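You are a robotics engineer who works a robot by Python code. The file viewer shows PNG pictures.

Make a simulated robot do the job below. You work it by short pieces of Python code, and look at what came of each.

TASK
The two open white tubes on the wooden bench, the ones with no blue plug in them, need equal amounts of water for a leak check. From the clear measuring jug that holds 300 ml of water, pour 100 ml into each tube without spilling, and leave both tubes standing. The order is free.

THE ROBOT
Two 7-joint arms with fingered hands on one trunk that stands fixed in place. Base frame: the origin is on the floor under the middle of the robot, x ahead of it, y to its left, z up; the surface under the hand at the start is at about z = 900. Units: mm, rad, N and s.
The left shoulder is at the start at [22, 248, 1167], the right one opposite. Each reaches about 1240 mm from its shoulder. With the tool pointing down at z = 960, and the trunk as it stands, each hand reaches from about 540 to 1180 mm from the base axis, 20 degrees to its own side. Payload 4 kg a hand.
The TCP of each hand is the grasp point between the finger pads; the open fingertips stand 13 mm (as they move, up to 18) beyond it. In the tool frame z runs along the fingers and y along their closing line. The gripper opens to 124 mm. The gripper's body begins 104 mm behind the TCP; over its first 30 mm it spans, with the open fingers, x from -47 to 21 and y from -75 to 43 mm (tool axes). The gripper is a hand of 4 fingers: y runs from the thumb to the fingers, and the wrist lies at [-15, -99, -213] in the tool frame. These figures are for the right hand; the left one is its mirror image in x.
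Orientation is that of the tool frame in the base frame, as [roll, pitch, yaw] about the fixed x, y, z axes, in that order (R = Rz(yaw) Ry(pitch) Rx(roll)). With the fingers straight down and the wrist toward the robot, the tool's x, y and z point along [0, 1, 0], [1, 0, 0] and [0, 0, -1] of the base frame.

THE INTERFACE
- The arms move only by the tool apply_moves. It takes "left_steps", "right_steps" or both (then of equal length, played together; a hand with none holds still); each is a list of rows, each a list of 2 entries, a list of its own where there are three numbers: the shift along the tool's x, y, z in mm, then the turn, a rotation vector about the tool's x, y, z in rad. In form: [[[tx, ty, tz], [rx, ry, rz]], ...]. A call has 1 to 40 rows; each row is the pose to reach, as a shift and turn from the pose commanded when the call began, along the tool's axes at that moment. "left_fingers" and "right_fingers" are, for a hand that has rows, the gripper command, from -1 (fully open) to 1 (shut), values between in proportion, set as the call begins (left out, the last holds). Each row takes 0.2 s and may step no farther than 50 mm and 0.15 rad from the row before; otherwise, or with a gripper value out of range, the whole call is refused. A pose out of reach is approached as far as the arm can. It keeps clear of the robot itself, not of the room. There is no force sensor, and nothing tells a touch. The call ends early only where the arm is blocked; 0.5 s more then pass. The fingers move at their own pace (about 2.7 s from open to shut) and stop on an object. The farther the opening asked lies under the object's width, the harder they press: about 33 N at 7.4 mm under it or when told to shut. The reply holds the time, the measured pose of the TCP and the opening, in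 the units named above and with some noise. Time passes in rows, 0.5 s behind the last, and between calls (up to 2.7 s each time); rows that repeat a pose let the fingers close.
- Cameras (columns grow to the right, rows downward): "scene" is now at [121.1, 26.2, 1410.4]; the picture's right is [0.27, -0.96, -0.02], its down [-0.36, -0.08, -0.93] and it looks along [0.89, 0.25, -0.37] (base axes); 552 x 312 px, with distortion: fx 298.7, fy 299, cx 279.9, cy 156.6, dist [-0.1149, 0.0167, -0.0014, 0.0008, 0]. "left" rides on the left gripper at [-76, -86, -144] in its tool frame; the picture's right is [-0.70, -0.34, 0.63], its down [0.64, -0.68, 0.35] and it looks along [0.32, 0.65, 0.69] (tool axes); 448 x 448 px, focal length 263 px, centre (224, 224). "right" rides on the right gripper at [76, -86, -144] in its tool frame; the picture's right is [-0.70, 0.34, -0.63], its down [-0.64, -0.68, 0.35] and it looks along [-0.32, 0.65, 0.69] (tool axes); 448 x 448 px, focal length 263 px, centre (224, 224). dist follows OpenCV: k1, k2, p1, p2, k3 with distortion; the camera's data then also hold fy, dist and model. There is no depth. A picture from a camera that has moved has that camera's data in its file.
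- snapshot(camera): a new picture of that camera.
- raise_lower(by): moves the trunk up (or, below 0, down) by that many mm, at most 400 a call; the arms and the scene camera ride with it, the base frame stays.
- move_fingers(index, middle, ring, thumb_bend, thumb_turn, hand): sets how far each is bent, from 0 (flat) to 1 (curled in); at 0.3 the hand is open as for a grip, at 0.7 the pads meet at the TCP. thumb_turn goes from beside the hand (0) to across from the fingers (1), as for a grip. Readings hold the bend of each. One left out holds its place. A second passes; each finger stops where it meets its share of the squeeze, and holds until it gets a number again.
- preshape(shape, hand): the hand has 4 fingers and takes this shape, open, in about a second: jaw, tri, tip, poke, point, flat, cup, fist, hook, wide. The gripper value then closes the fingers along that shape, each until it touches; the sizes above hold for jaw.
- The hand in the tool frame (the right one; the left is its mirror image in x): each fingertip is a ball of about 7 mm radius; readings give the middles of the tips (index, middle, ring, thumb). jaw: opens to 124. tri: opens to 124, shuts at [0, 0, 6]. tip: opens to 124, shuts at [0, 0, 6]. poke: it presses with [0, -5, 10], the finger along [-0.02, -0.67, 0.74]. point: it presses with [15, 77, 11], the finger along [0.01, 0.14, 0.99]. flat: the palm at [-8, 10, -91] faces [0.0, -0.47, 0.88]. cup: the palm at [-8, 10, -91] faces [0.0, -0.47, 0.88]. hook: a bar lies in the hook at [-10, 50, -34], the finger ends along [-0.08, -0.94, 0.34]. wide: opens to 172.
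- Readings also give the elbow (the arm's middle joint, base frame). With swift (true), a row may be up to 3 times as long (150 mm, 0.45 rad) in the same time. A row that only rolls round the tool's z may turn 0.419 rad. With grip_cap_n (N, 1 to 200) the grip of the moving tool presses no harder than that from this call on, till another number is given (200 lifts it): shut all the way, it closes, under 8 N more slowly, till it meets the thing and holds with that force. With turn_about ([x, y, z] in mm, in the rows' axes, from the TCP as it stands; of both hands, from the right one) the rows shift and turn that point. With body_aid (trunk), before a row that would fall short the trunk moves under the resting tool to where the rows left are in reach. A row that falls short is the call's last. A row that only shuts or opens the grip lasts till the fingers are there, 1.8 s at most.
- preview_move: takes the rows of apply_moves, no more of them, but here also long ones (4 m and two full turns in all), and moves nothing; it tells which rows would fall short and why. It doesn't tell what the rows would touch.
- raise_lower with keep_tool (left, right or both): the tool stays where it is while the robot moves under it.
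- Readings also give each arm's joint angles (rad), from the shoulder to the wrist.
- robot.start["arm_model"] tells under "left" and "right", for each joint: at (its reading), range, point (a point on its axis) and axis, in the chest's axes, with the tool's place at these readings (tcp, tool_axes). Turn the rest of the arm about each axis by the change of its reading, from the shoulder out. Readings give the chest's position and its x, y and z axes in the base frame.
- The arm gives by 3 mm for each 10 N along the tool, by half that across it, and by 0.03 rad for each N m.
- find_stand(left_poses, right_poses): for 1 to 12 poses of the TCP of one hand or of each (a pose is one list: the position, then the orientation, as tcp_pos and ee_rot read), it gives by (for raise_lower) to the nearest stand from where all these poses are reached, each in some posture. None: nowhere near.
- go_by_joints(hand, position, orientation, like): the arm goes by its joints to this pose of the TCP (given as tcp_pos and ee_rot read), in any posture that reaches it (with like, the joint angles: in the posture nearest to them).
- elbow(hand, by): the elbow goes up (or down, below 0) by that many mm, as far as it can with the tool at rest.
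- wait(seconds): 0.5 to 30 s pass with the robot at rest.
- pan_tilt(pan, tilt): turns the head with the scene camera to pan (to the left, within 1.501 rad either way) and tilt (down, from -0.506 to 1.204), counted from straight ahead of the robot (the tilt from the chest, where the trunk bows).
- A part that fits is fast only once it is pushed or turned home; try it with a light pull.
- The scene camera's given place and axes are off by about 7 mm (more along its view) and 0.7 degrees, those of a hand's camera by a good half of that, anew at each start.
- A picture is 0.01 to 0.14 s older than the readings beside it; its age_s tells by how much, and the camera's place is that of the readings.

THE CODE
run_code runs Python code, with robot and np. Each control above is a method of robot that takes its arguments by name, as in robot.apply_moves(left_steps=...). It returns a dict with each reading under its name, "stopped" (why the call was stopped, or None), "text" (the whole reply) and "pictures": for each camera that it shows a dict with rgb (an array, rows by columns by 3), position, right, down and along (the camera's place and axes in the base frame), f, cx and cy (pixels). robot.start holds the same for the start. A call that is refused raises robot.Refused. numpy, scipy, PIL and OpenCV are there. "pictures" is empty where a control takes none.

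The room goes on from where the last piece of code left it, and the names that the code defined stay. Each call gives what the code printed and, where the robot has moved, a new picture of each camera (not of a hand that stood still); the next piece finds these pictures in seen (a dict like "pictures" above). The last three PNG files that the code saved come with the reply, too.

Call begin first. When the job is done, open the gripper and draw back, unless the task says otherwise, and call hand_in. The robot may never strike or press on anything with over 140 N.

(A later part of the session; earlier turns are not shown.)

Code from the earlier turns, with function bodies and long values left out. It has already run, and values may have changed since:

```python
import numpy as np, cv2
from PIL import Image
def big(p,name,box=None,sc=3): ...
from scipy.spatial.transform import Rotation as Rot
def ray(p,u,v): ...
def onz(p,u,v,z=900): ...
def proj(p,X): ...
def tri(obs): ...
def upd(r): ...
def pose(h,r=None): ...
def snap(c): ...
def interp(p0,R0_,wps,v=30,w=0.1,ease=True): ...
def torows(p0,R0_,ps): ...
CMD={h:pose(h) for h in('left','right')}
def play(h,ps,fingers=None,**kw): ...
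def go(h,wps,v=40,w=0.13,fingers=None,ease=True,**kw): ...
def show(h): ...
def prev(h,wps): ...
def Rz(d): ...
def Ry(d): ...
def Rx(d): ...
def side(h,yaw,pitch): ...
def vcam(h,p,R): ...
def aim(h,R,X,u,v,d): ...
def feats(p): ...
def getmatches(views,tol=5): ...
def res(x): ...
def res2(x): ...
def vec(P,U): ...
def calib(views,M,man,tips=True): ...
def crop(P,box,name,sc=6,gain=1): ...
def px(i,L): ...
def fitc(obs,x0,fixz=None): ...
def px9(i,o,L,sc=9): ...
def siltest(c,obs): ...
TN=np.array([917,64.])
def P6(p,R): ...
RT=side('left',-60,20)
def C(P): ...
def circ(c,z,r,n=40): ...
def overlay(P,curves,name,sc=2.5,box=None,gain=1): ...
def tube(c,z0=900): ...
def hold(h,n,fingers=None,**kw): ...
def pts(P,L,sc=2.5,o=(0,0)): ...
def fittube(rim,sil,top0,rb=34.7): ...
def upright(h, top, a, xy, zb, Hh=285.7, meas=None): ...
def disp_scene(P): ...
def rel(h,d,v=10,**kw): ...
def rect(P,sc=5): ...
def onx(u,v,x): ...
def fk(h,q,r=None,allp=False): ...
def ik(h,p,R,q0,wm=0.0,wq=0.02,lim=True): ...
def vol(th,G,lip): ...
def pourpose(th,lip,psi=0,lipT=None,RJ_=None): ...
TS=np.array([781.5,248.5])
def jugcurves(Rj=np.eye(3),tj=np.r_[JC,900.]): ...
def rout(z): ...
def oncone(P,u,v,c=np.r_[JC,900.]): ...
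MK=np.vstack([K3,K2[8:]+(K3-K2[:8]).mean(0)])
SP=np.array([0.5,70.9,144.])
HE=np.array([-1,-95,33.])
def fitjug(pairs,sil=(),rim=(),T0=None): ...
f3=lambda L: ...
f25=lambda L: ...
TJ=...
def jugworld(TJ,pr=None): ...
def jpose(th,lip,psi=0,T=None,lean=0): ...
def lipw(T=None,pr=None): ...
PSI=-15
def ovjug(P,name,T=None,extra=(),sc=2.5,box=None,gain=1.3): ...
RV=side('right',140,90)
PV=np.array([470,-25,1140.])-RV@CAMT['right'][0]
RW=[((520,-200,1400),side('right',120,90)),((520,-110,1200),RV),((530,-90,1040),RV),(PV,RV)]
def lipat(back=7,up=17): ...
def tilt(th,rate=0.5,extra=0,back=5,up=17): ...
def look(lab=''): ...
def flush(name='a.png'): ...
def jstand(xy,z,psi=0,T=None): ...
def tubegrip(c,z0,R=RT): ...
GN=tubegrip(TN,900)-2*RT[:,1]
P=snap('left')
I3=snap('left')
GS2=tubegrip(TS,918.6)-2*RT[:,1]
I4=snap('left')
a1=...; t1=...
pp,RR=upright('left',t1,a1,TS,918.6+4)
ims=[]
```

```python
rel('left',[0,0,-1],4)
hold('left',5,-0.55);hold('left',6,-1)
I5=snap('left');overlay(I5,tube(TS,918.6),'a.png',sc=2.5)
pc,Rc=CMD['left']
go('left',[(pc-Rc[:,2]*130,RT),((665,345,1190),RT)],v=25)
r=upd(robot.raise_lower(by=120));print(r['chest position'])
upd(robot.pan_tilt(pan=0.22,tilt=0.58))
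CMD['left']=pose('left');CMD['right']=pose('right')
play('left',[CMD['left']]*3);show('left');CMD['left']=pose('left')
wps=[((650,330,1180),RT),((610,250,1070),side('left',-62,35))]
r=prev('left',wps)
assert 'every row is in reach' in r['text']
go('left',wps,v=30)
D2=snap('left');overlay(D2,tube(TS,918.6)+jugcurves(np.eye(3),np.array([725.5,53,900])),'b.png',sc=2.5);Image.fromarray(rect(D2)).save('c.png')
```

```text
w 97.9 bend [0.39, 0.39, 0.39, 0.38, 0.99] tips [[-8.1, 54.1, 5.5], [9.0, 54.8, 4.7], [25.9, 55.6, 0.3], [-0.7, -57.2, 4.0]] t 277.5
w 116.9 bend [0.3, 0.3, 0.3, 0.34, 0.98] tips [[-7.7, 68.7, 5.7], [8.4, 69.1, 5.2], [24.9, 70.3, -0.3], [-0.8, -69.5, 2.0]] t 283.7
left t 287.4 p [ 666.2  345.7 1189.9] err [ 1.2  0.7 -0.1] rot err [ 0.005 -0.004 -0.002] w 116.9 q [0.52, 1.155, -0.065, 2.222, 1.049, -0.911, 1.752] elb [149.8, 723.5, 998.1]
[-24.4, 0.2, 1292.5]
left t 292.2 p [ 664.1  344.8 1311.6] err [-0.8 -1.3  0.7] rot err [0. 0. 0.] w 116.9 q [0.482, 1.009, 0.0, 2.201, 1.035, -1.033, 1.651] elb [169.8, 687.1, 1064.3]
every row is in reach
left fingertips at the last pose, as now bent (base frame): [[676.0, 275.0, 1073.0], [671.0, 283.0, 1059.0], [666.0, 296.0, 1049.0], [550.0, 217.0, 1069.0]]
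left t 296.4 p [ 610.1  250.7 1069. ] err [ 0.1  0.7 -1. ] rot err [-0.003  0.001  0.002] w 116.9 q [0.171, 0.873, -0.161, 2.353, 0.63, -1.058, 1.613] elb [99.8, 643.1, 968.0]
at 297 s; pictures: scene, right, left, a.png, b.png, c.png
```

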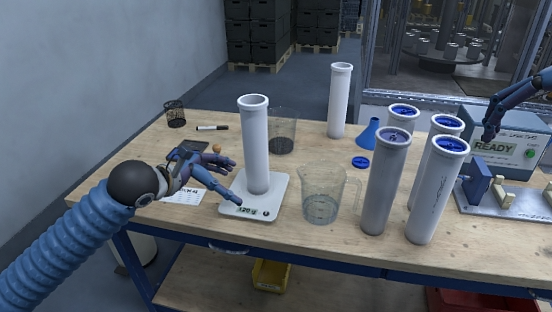

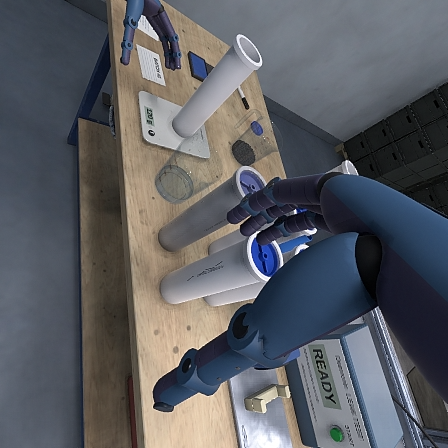

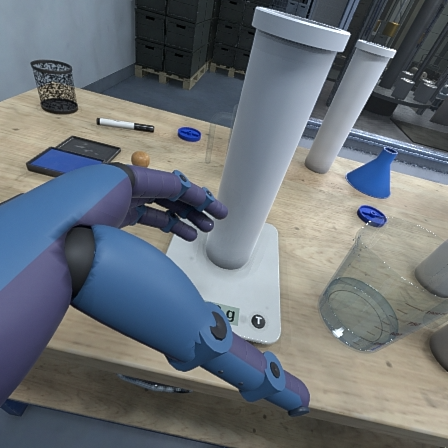

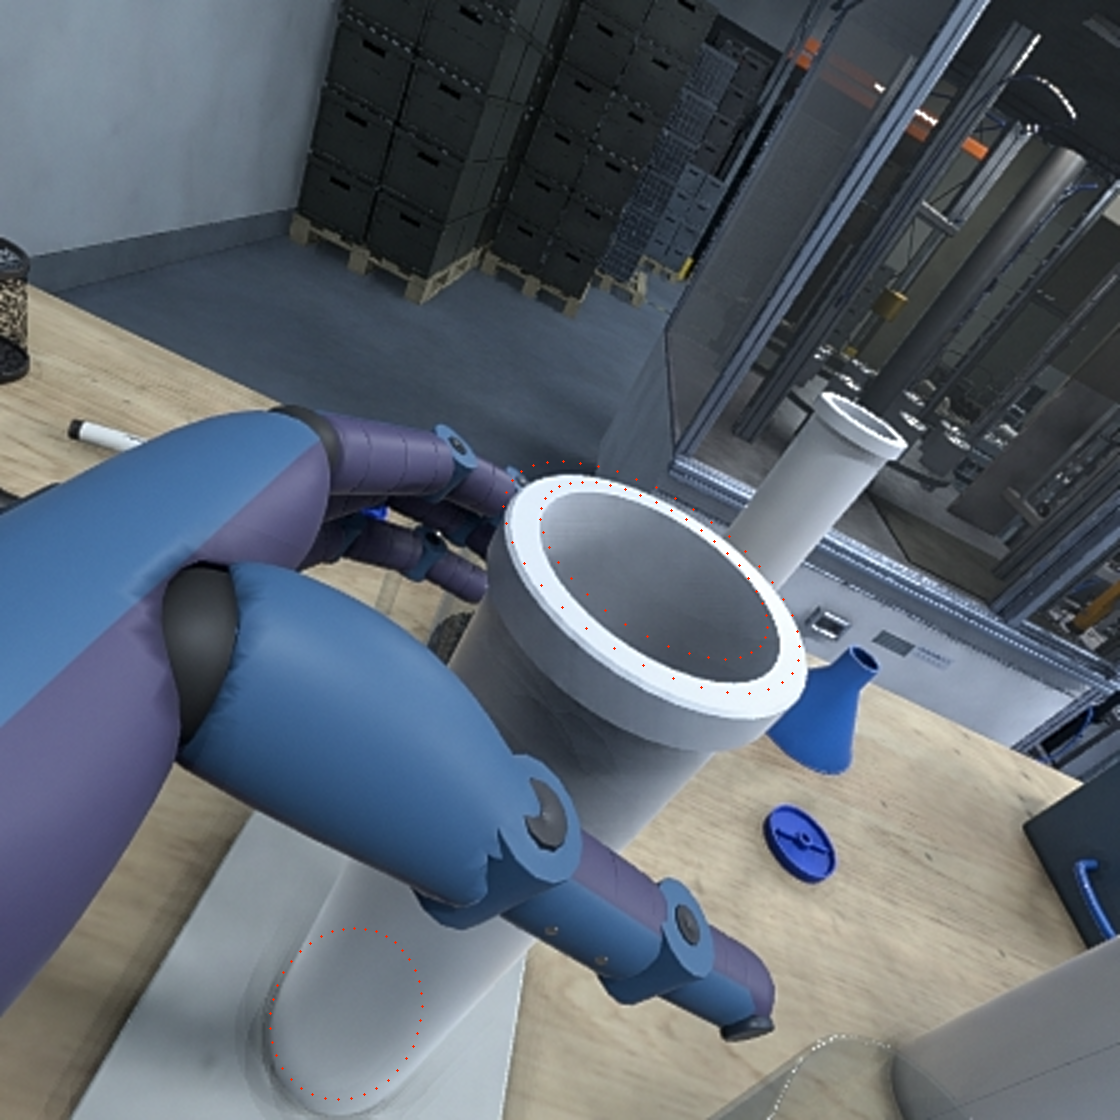

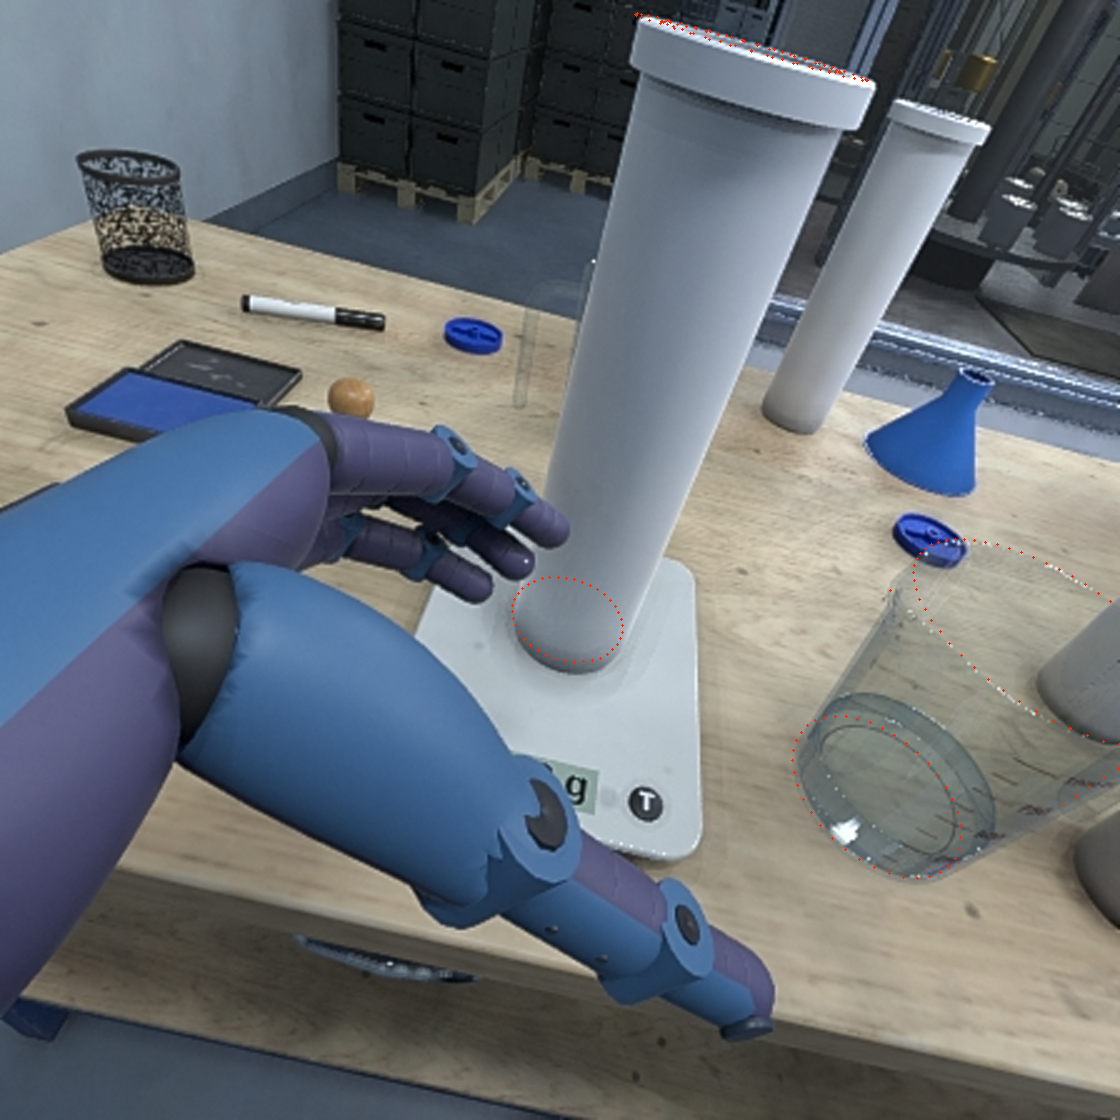

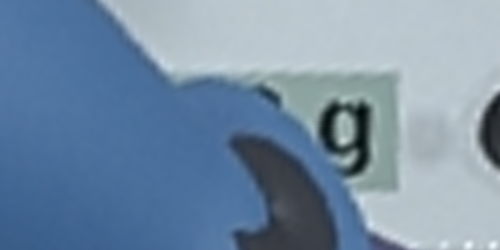

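```python
tS,aS=fittube(pts(I5,[(590,491),(543,530),(585,606),(675,666),(740,681),(780,645),(738,570),(665,515)]),pts(I5,[(460,650),(345,865),(280,990),(712,755),(640,835),(510,965),(420,1062)]),np.r_[TS,1204])
print(fitc(pts(D2,[(530,655),(578,673),(610,664)]),[780,248,920,34],920) if False else '')
JC3=np.array([725.,52.5])
RJ3=side('left',-31,-3)
GJ3=np.r_[JC3,966.]+Rz(-31)@[0,-12,0];print(GJ3)
zt=Rz(-31)@[1,0,0]
wps=[((590,150,1020),side('left',-45,15)),(GJ3-zt*115+[0,0,22],side('left',-31,3))]
r=prev('left',wps)
assert 'every row is in reach' in r['text']
go('left',wps,v=30)
upd(robot.preshape(shape='wide',hand='left'));hold('left',3,-1)
P=snap('left');overlay(P,jugcurves(np.eye(3),np.r_[JC3,900]),'a.png',gain=1.3,sc=2)
go('left',[(GJ3-zt*30+[0,0,5],RJ3),(GJ3,RJ3)],v=12)
H2=snap('left');overlay(H2,jugcurves(np.eye(3),np.r_[JC3,900]),'b.png',gain=1.3,sc=2.5)
```

```text
top [ 776.073  246.615 1204.514] axis [-0.006  0.     1.   ] bottom [777.719 246.531 918.818] rms 0.37

[718.82   42.214 966.   ]
every row is in reach
left fingertips at the last pose, as now bent (base frame): [[661.0, 158.0, 995.0], [661.0, 158.0, 978.0], [656.0, 162.0, 963.0], [587.0, 42.0, 988.0]]
left t 302.1 p [622.7 101.9 987.4] err [ 2.455  0.457 -0.6  ] rot err [-0.001 -0.001  0.002] w 117.0 q [-0.07, 0.215, -0.422, 2.244, -0.764, -0.826, 2.337] elb [8.4, 345.3, 786.2]
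w 171.0 bend [0.17, 0.19, 0.17, 0.43, 0.96] tips [[-8.0, 92.4, -12.6], [9.3, 93.3, -12.5], [25.3, 94.0, -17.3], [0.3, -91.7, -15.4]] t 304.4
left t 307.8 p [720.2  43.  965.5] err [ 1.38   0.786 -0.5  ] rot err [-0.003  0.002  0.001] w 171.0 q [0.089, 0.108, -0.463, 1.965, -0.96, -0.712, 2.566] elb [89.7, 289.4, 779.4]
at 308 s; pictures: scene, left, a.png, b.png
```

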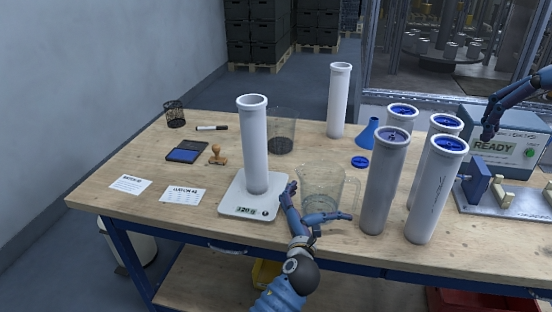

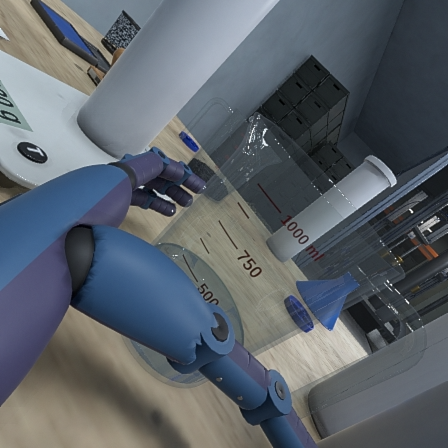

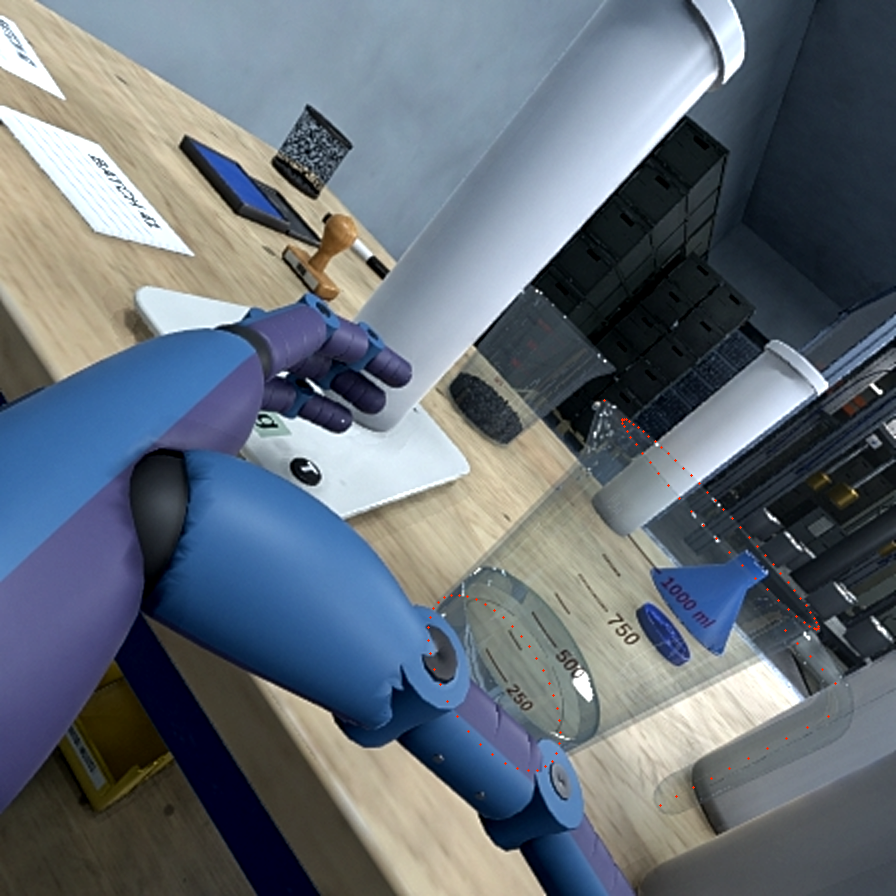

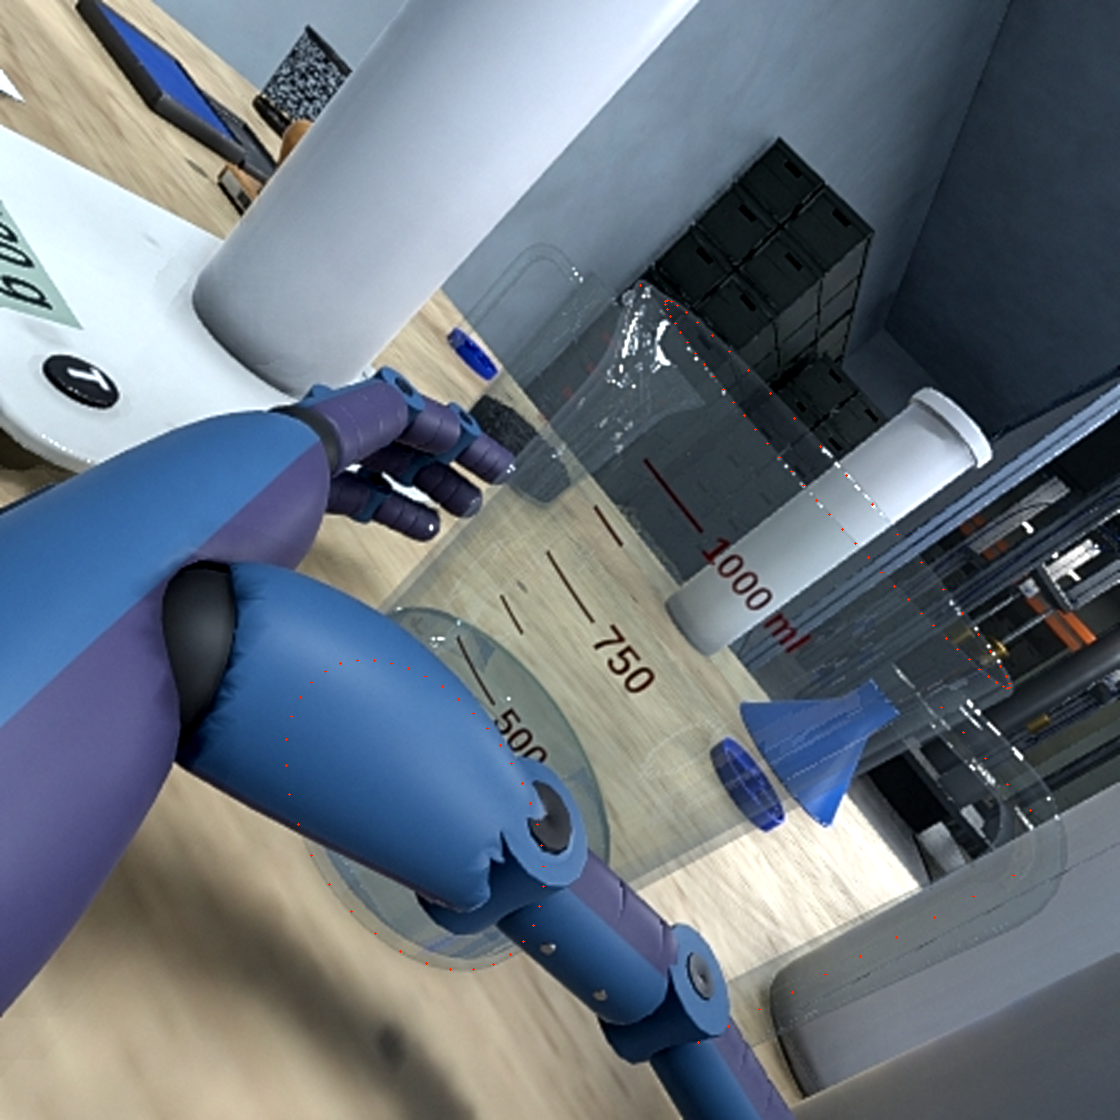

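```python
hold('left',3,-0.68)
hold('left',10,1,grip_cap_n=6)
hold('left',8,1,grip_cap_n=33)
P=snap('left');ovjug(P,'a.png',sc=2)
rel('left',[0,6,25],6);hold('left',8)
H3=snap('left');ovjug(H3,'b.png',sc=2.5)
```

```text
w 143.3 bend [0.25, 0.26, 0.24, 0.37, 0.97] tips [[-7.9, 79.1, -0.8], [9.1, 79.4, -0.9], [24.7, 80.8, -6.5], [0.0, -75.8, -1.3]] t 309.6
w 109.2 bend [0.28, 0.29, 0.3, 0.32, 0.99] tips [[-7.7, 72.0, 3.0], [9.0, 70.5, 5.3], [26.2, 69.3, 0.6], [0.1, -52.8, 6.7]] t 313.5
w 108.6 bend [0.3, 0.3, 0.31, 0.41, 0.99] tips [[-8.5, 69.5, 2.8], [8.2, 68.5, 5.4], [24.8, 68.1, 0.9], [1.0, -51.7, 6.9]] t 315.3
w 108.6 bend [0.3, 0.3, 0.31, 0.41, 1.0] tips [[-7.4, 70.4, 3.3], [9.3, 68.0, 6.3], [25.8, 68.3, 0.9], [1.0, -51.7, 6.9]] t 318.7
at 319 s; pictures: scene, left, a.png, b.png
```

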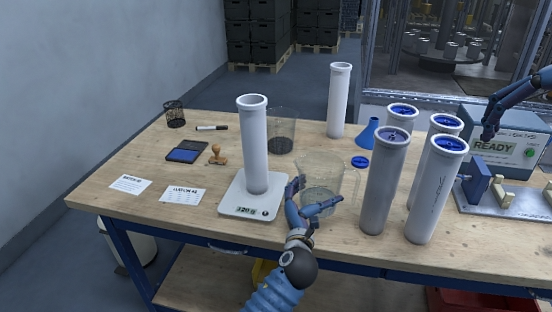

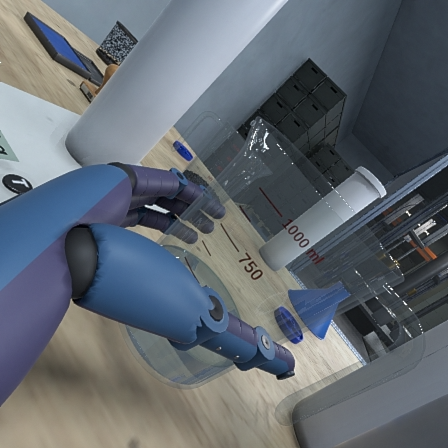

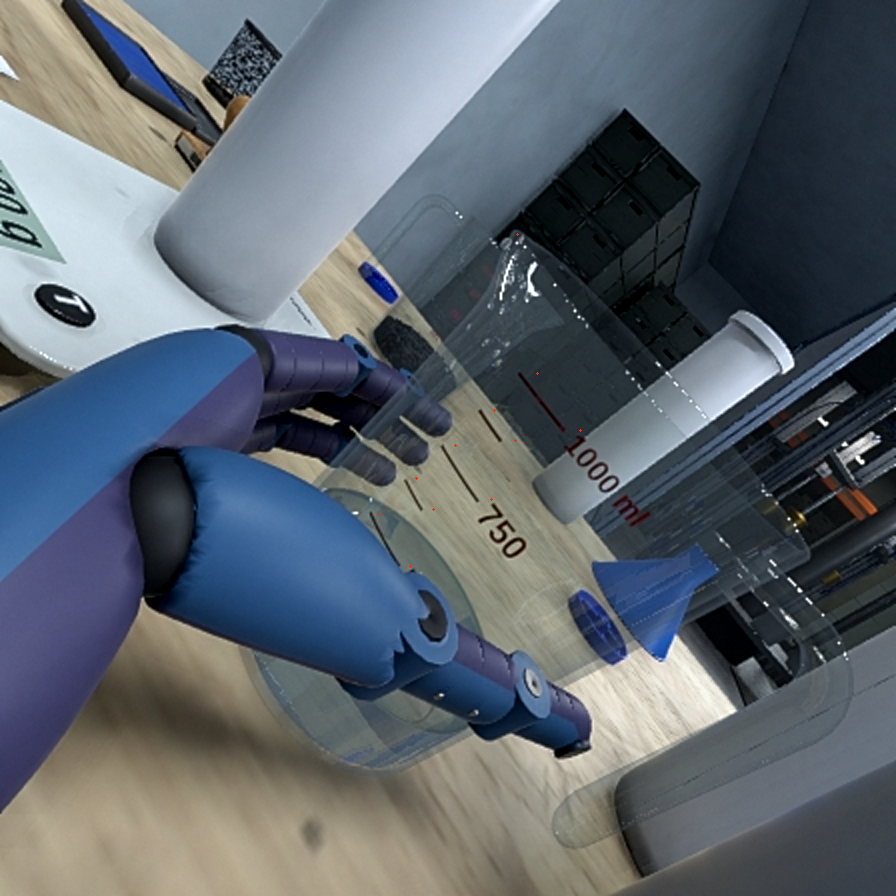

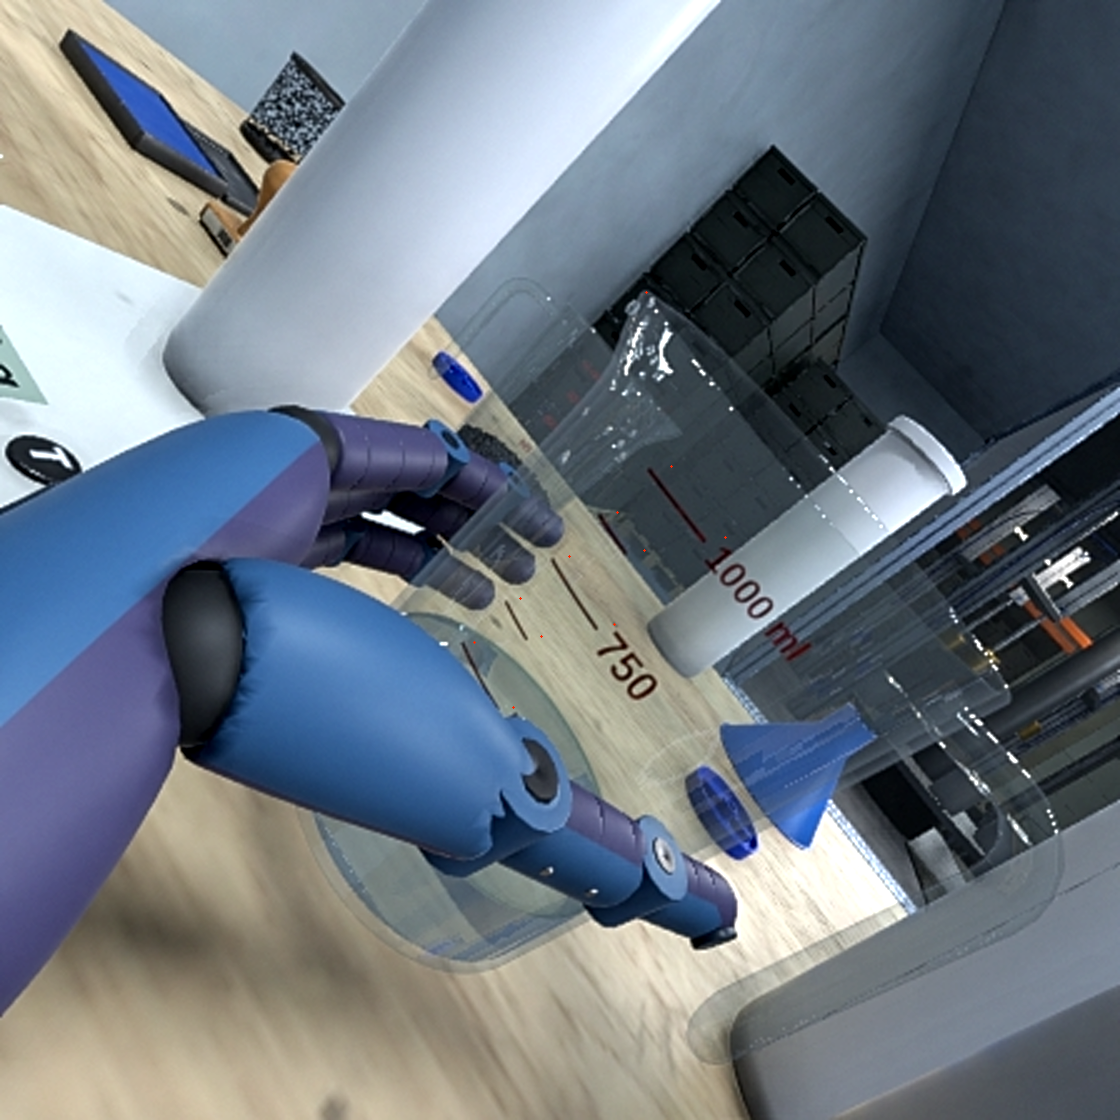

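```python
TJ1=TJ
u=f25([(649,469),(706,542),(599,515),(626,555),(553,559),(596,629),(507,602),(526,639),(464,644)])
TJ=fitjug([(MK[i],u[i],1) for i in range(9)]+[(SP,f25([(647,293)])[0],.5),(HE,f25([(706,1043)])[0],.2)],f25([(420,577),(540,445),(780,825),(640,897),(560,945)]))
print(jugworld(TJ))
TS=np.array([777.,246.6]);ZT=1204.3
wps=[jpose(0,[722,142,1100]),jpose(0,[728,148,1330],PSI)]
for th,back,up in [(35,65,80),(50,15,35),(60,5,23),(70,5,18),(76,5,18)]: wps.append(jpose(th,lipat(back,up),PSI))
r=prev('left',wps)
assert 'every row is in reach' in r['text']
go('left',wps[:1],v=12,w=0.04)
go('left',wps[1:2],v=20,w=0.04)
go('left',wps[2:3],v=15,w=0.05)
F2=snap('left');ovjug(F2,'a.png',extra=tube(TS,918.6)[:2]);print(lipw())
```

```text
shift [-2.199 -3.198  9.982] rot(tool,deg) [0.66  7.196 0.197] rms 0.6 lipT [-79.993  71.708 -29.216] axisT [-0.999 -0.003  0.038]
(array([[ 1.   ,  0.028, -0.014],
       [-0.028,  1.   ,  0.005],
       [ 0.014, -0.005,  1.   ]]), array([727.441,  55.601, 924.652]))
every row is in reach
left fingertips at the last pose, as now bent (base frame): [[786.0, 163.0, 1223.0], [783.0, 146.0, 1222.0], [776.0, 132.0, 1216.0], [723.0, 146.0, 1326.0]]
left t 320.1 p [ 716.3   63.1 1021.6] err [ 1.431 -0.368  0.19 ] rot err [-0.005  0.001  0.001] w 108.6 q [0.154, 0.185, -0.499, 2.065, -0.84, -0.867, 2.494] elb [118.3, 327.2, 792.6]
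left t 324.0 p [ 702.4   73.7 1250.4] err [ 1.614 -0.29  -1.01 ] rot err [0.004 0.005 0.008] w 108.6 q [0.506, 0.36, -0.463, 2.295, -0.168, -1.126, 2.182] elb [277.3, 417.3, 881.2]
left t 328.0 p [ 727.4   80.  1265.3] err [2.428 0.018 0.333] rot err [ 0.    -0.001 -0.001] w 108.6 q [0.473, 0.173, -0.349, 2.248, -0.098, -1.159, 2.552] elb [273.6, 323.3, 853.2]
(array([ 762.678,  183.8  , 1284.679]), np.float64(34.98021776294192), np.float64(-14.95395066375458), np.float64(-15.10247931450945))
at 328 s; pictures: scene, left, a.png
```

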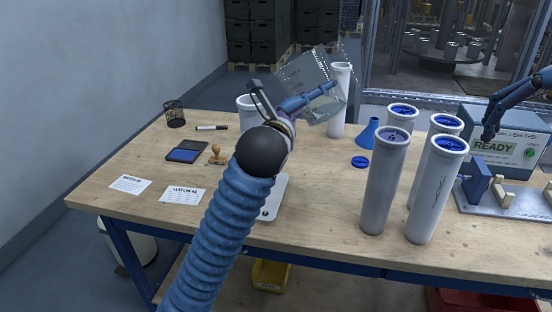

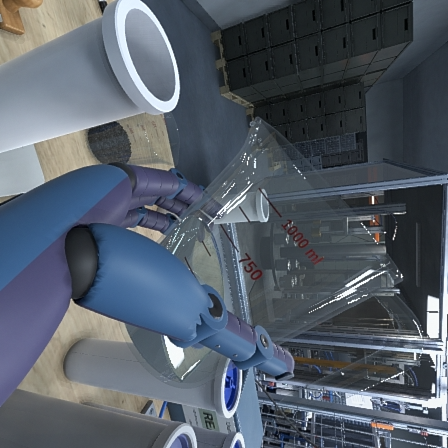

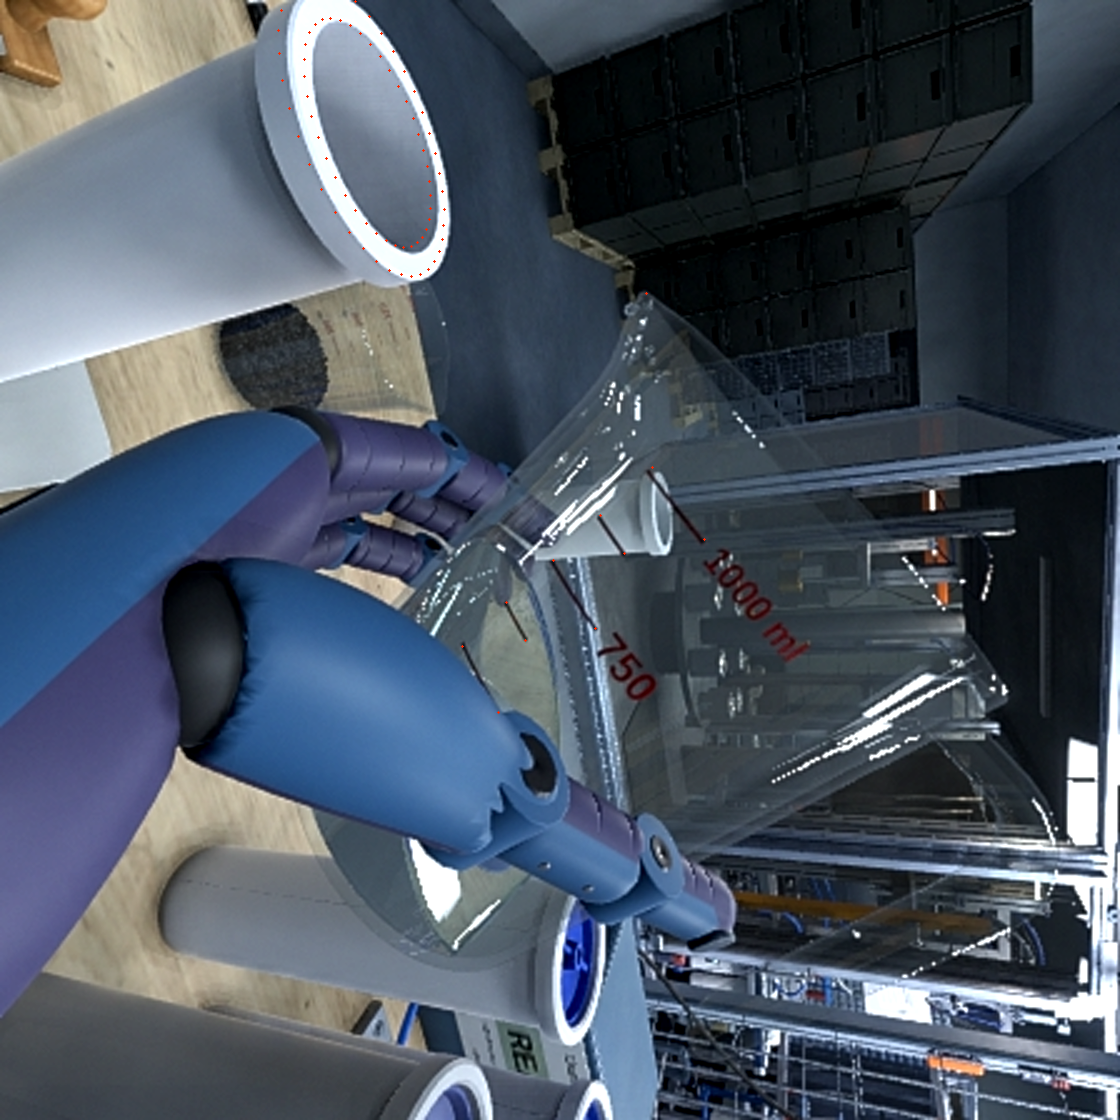

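```python
CMD['right']=pose('right')
wps=[RW[1],RW[2],(PV,RV)]
r=prev('right',wps)
assert 'every row is in reach' in r['text']
go('right',wps,v=35)
go('left',[jpose(48,lipat(22,45),PSI),jpose(57,lipat(5,29),PSI)],v=10,w=0.03)
TH={'th':57.,'lip':lipat(5,29)}
look()
tilt(61,0.4,extra=3,up=25);P=look();flush()
ovjug(P,'b.png',extra=tube(TS,918.6)[:2]+[np.array([lipw()[0]-[0,0,k] for k in range(0,26,2)])],sc=2)
```

```text
every row is in reach
right fingertips at the last pose, as now bent (base frame): [[624.0, 50.0, 991.0], [637.0, 39.0, 991.0], [651.0, 29.0, 996.0], [541.0, -61.0, 995.0]]
right t 333.3 p [585.2  -8.7 996.2] err [-0.195 -2.218 -0.541] rot err [-0.002 -0.001  0.002] w 123.8 q [0.911, 0.593, -0.986, 2.14, -2.224, 1.388, -2.745] elb [377.6, -514.4, 1037.6]
left t 337.8 p [ 741.5  139.2 1255. ] err [ 0.812  0.563 -1.36 ] rot err [-0.001 -0.001  0.002] w 108.7 q [0.417, 0.094, -0.187, 2.236, 0.045, -1.147, 2.724] elb [251.7, 289.8, 836.2]
57.0 t 337.8 lip [ 776.32   242.377 1231.836] tilt 57.06 dir -14.8 q [0.417, 0.094, -0.187, 2.236, 0.045, -1.147, 2.724]
61 t 341.0 lip [ 777.045  242.699 1229.223] tilt 61.14 dir -15.1 q [0.424, 0.061, -0.168, 2.238, 0.058, -1.171, 2.754]
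at 341 s; pictures: scene, right, left, a.png, b.png
```

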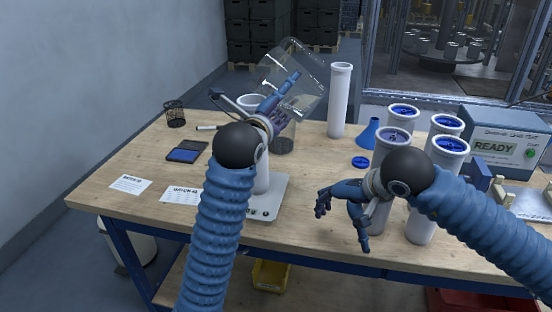

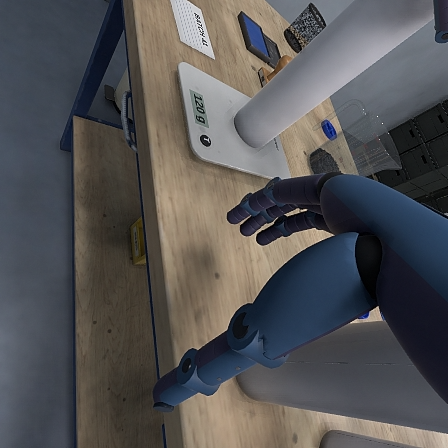

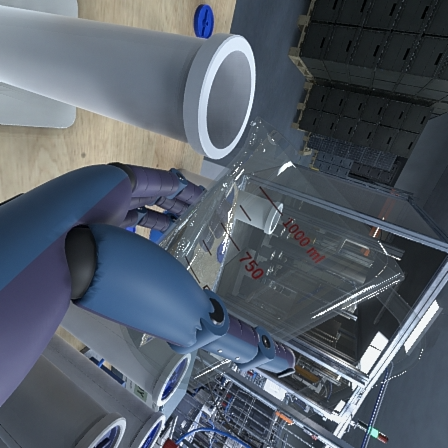

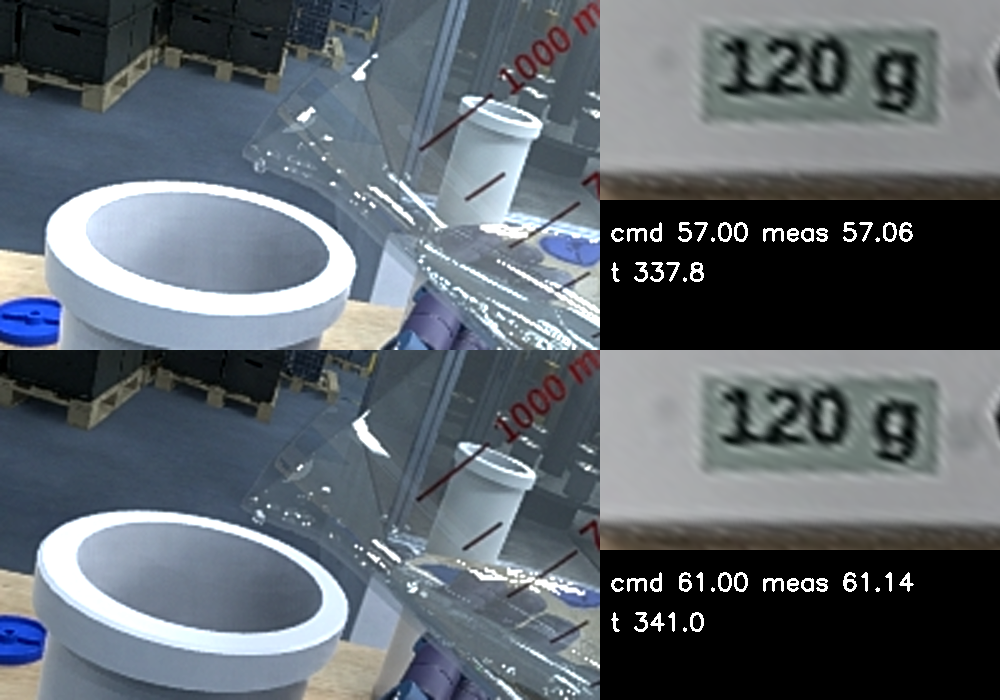

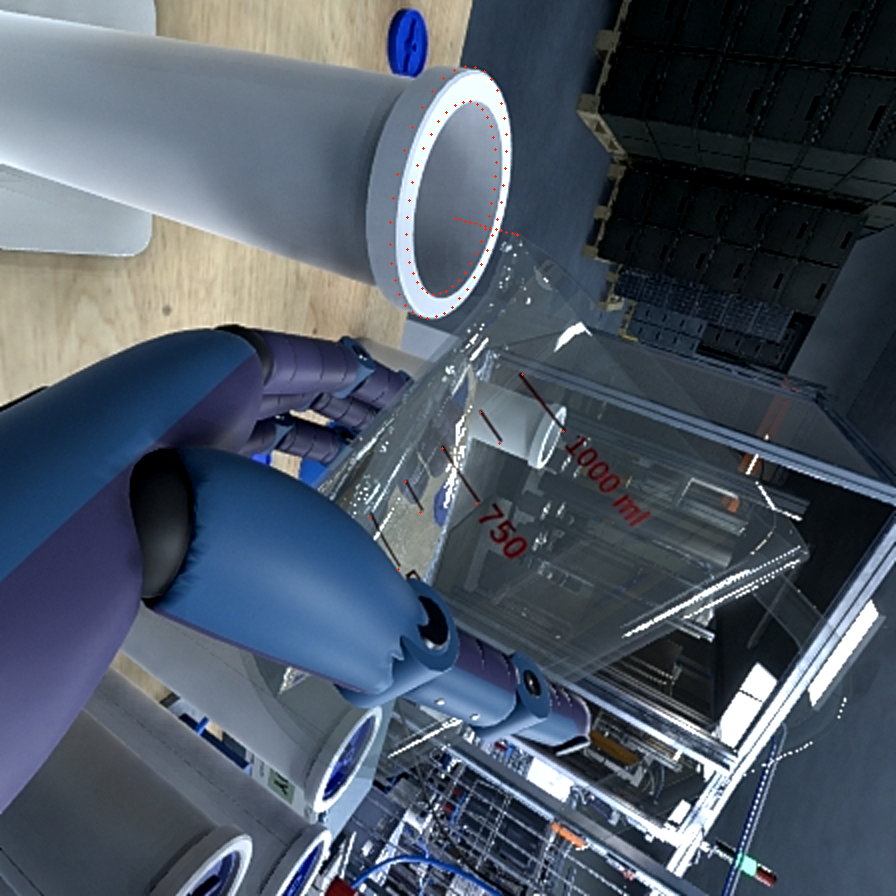

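```python
tilt(64,0.4,extra=2,back=6,up=22);look()
tilt(65.5,0.2,extra=2,back=6,up=21);look()
tilt(67,0.15,extra=2,back=6,up=20);look()
tilt(67,extra=10,back=6,up=20);look();flush()
```

```text
64 t 343.4 lip [ 776.514  241.622 1227.378] tilt 64.17 dir -14.7 q [0.424, 0.044, -0.157, 2.238, 0.063, -1.173, 2.782]
65.5 t 346.0 lip [ 776.355  241.569 1226.175] tilt 65.43 dir -14.8 q [0.426, 0.033, -0.152, 2.239, 0.066, -1.183, 2.793]
67 t 348.6 lip [ 776.448  240.759 1224.439] tilt 66.93 dir -15.0 q [0.429, 0.021, -0.143, 2.241, 0.072, -1.194, 2.803]
67 t 351.5 lip [ 776.448  240.759 1224.539] tilt 66.93 dir -15.0 q [0.429, 0.021, -0.143, 2.241, 0.072, -1.194, 2.803]
at 352 s; pictures: scene, left, a.png
```

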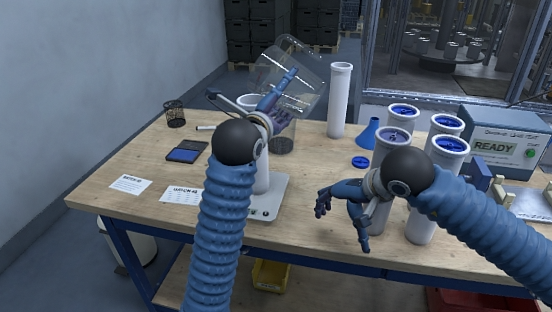

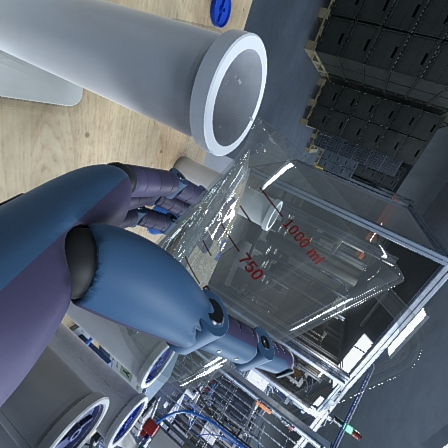

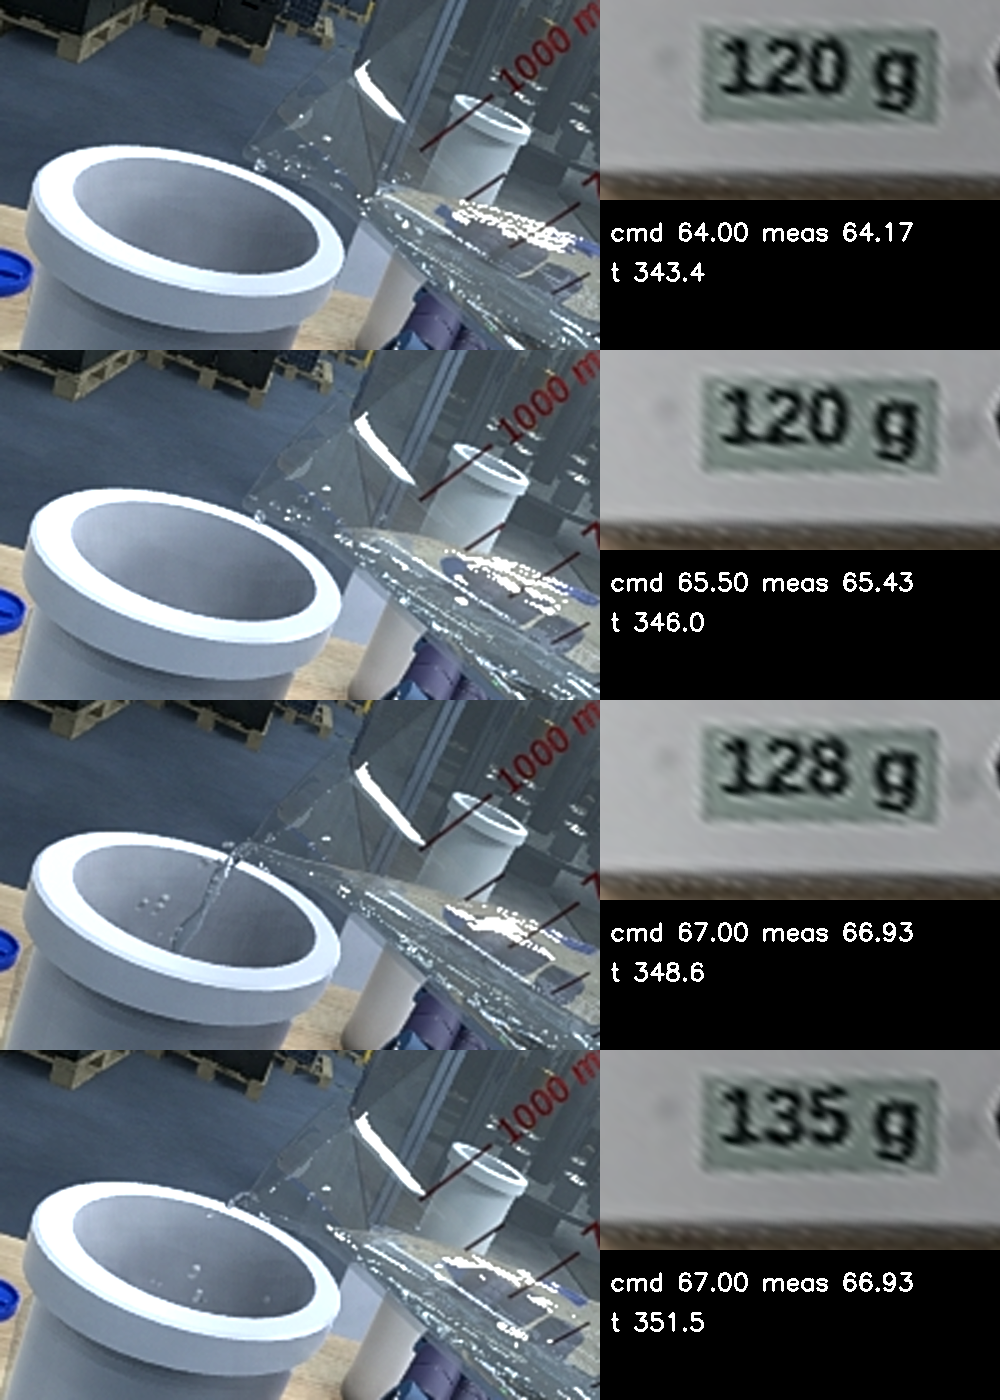

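```python
tilt(68.8,0.13,extra=0,back=7,up=19);look()
tilt(70.5,0.13,extra=1,back=7,up=18);look()
tilt(70.5,extra=12,back=7,up=18);look();flush()
```

```text
68.8 t 358.0 lip [ 775.625  240.571 1223.084] tilt 68.7 dir -14.9 q [0.433, 0.016, -0.14, 2.239, 0.075, -1.199, 2.826]
70.5 t 361.7 lip [ 775.646  241.221 1222.681] tilt 70.53 dir -14.8 q [0.436, 0.0, -0.131, 2.241, 0.08, -1.21, 2.84]
70.5 t 365.1 lip [ 775.456  241.287 1222.681] tilt 70.53 dir -14.7 q [0.436, 0.0, -0.131, 2.241, 0.08, -1.21, 2.84]
at 366 s; pictures: scene, left, a.png
```

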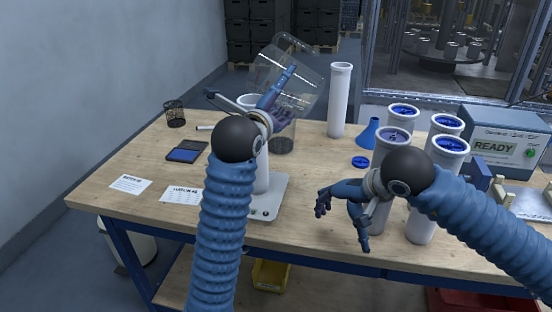

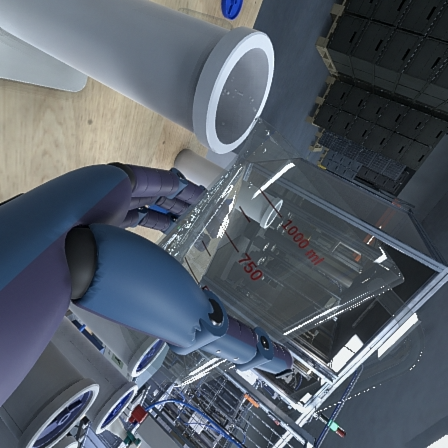

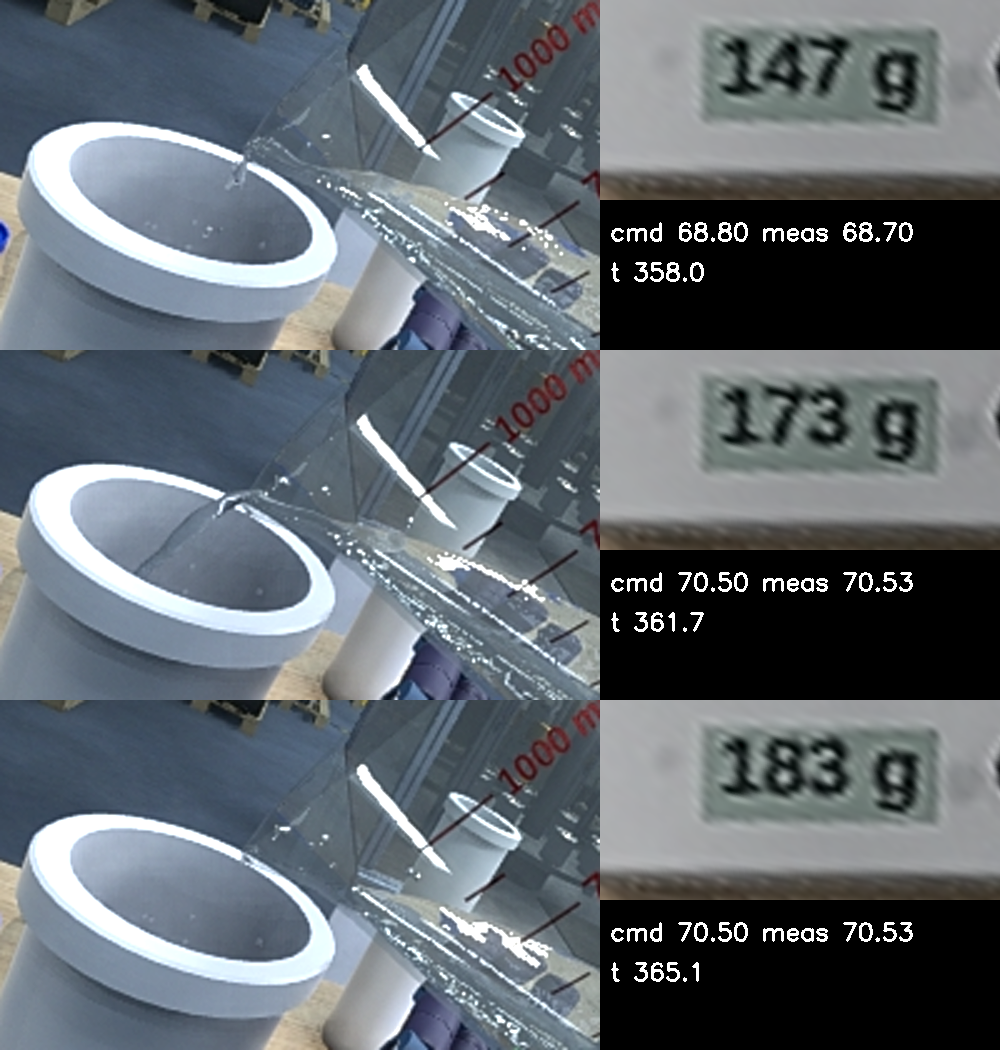

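```python
look('start')
tilt(72.5,0.11,extra=1,back=8,up=17);look()
tilt(72.5,extra=12,back=8,up=17);look();flush()
```

```text
70.5 t 365.1 lip [ 775.456  241.287 1222.681] tilt 70.53 dir -14.7 q [0.436, 0.0, -0.131, 2.241, 0.08, -1.21, 2.84]
72.5 t 373.2 lip [ 775.503  240.383 1221.057] tilt 72.37 dir -15.0 q [0.438, -0.014, -0.12, 2.239, 0.086, -1.215, 2.854]
72.5 t 376.4 lip [ 775.503  240.283 1221.057] tilt 72.37 dir -15.0 q [0.438, -0.014, -0.12, 2.239, 0.086, -1.215, 2.854]
at 377 s; pictures: scene, a.png
```

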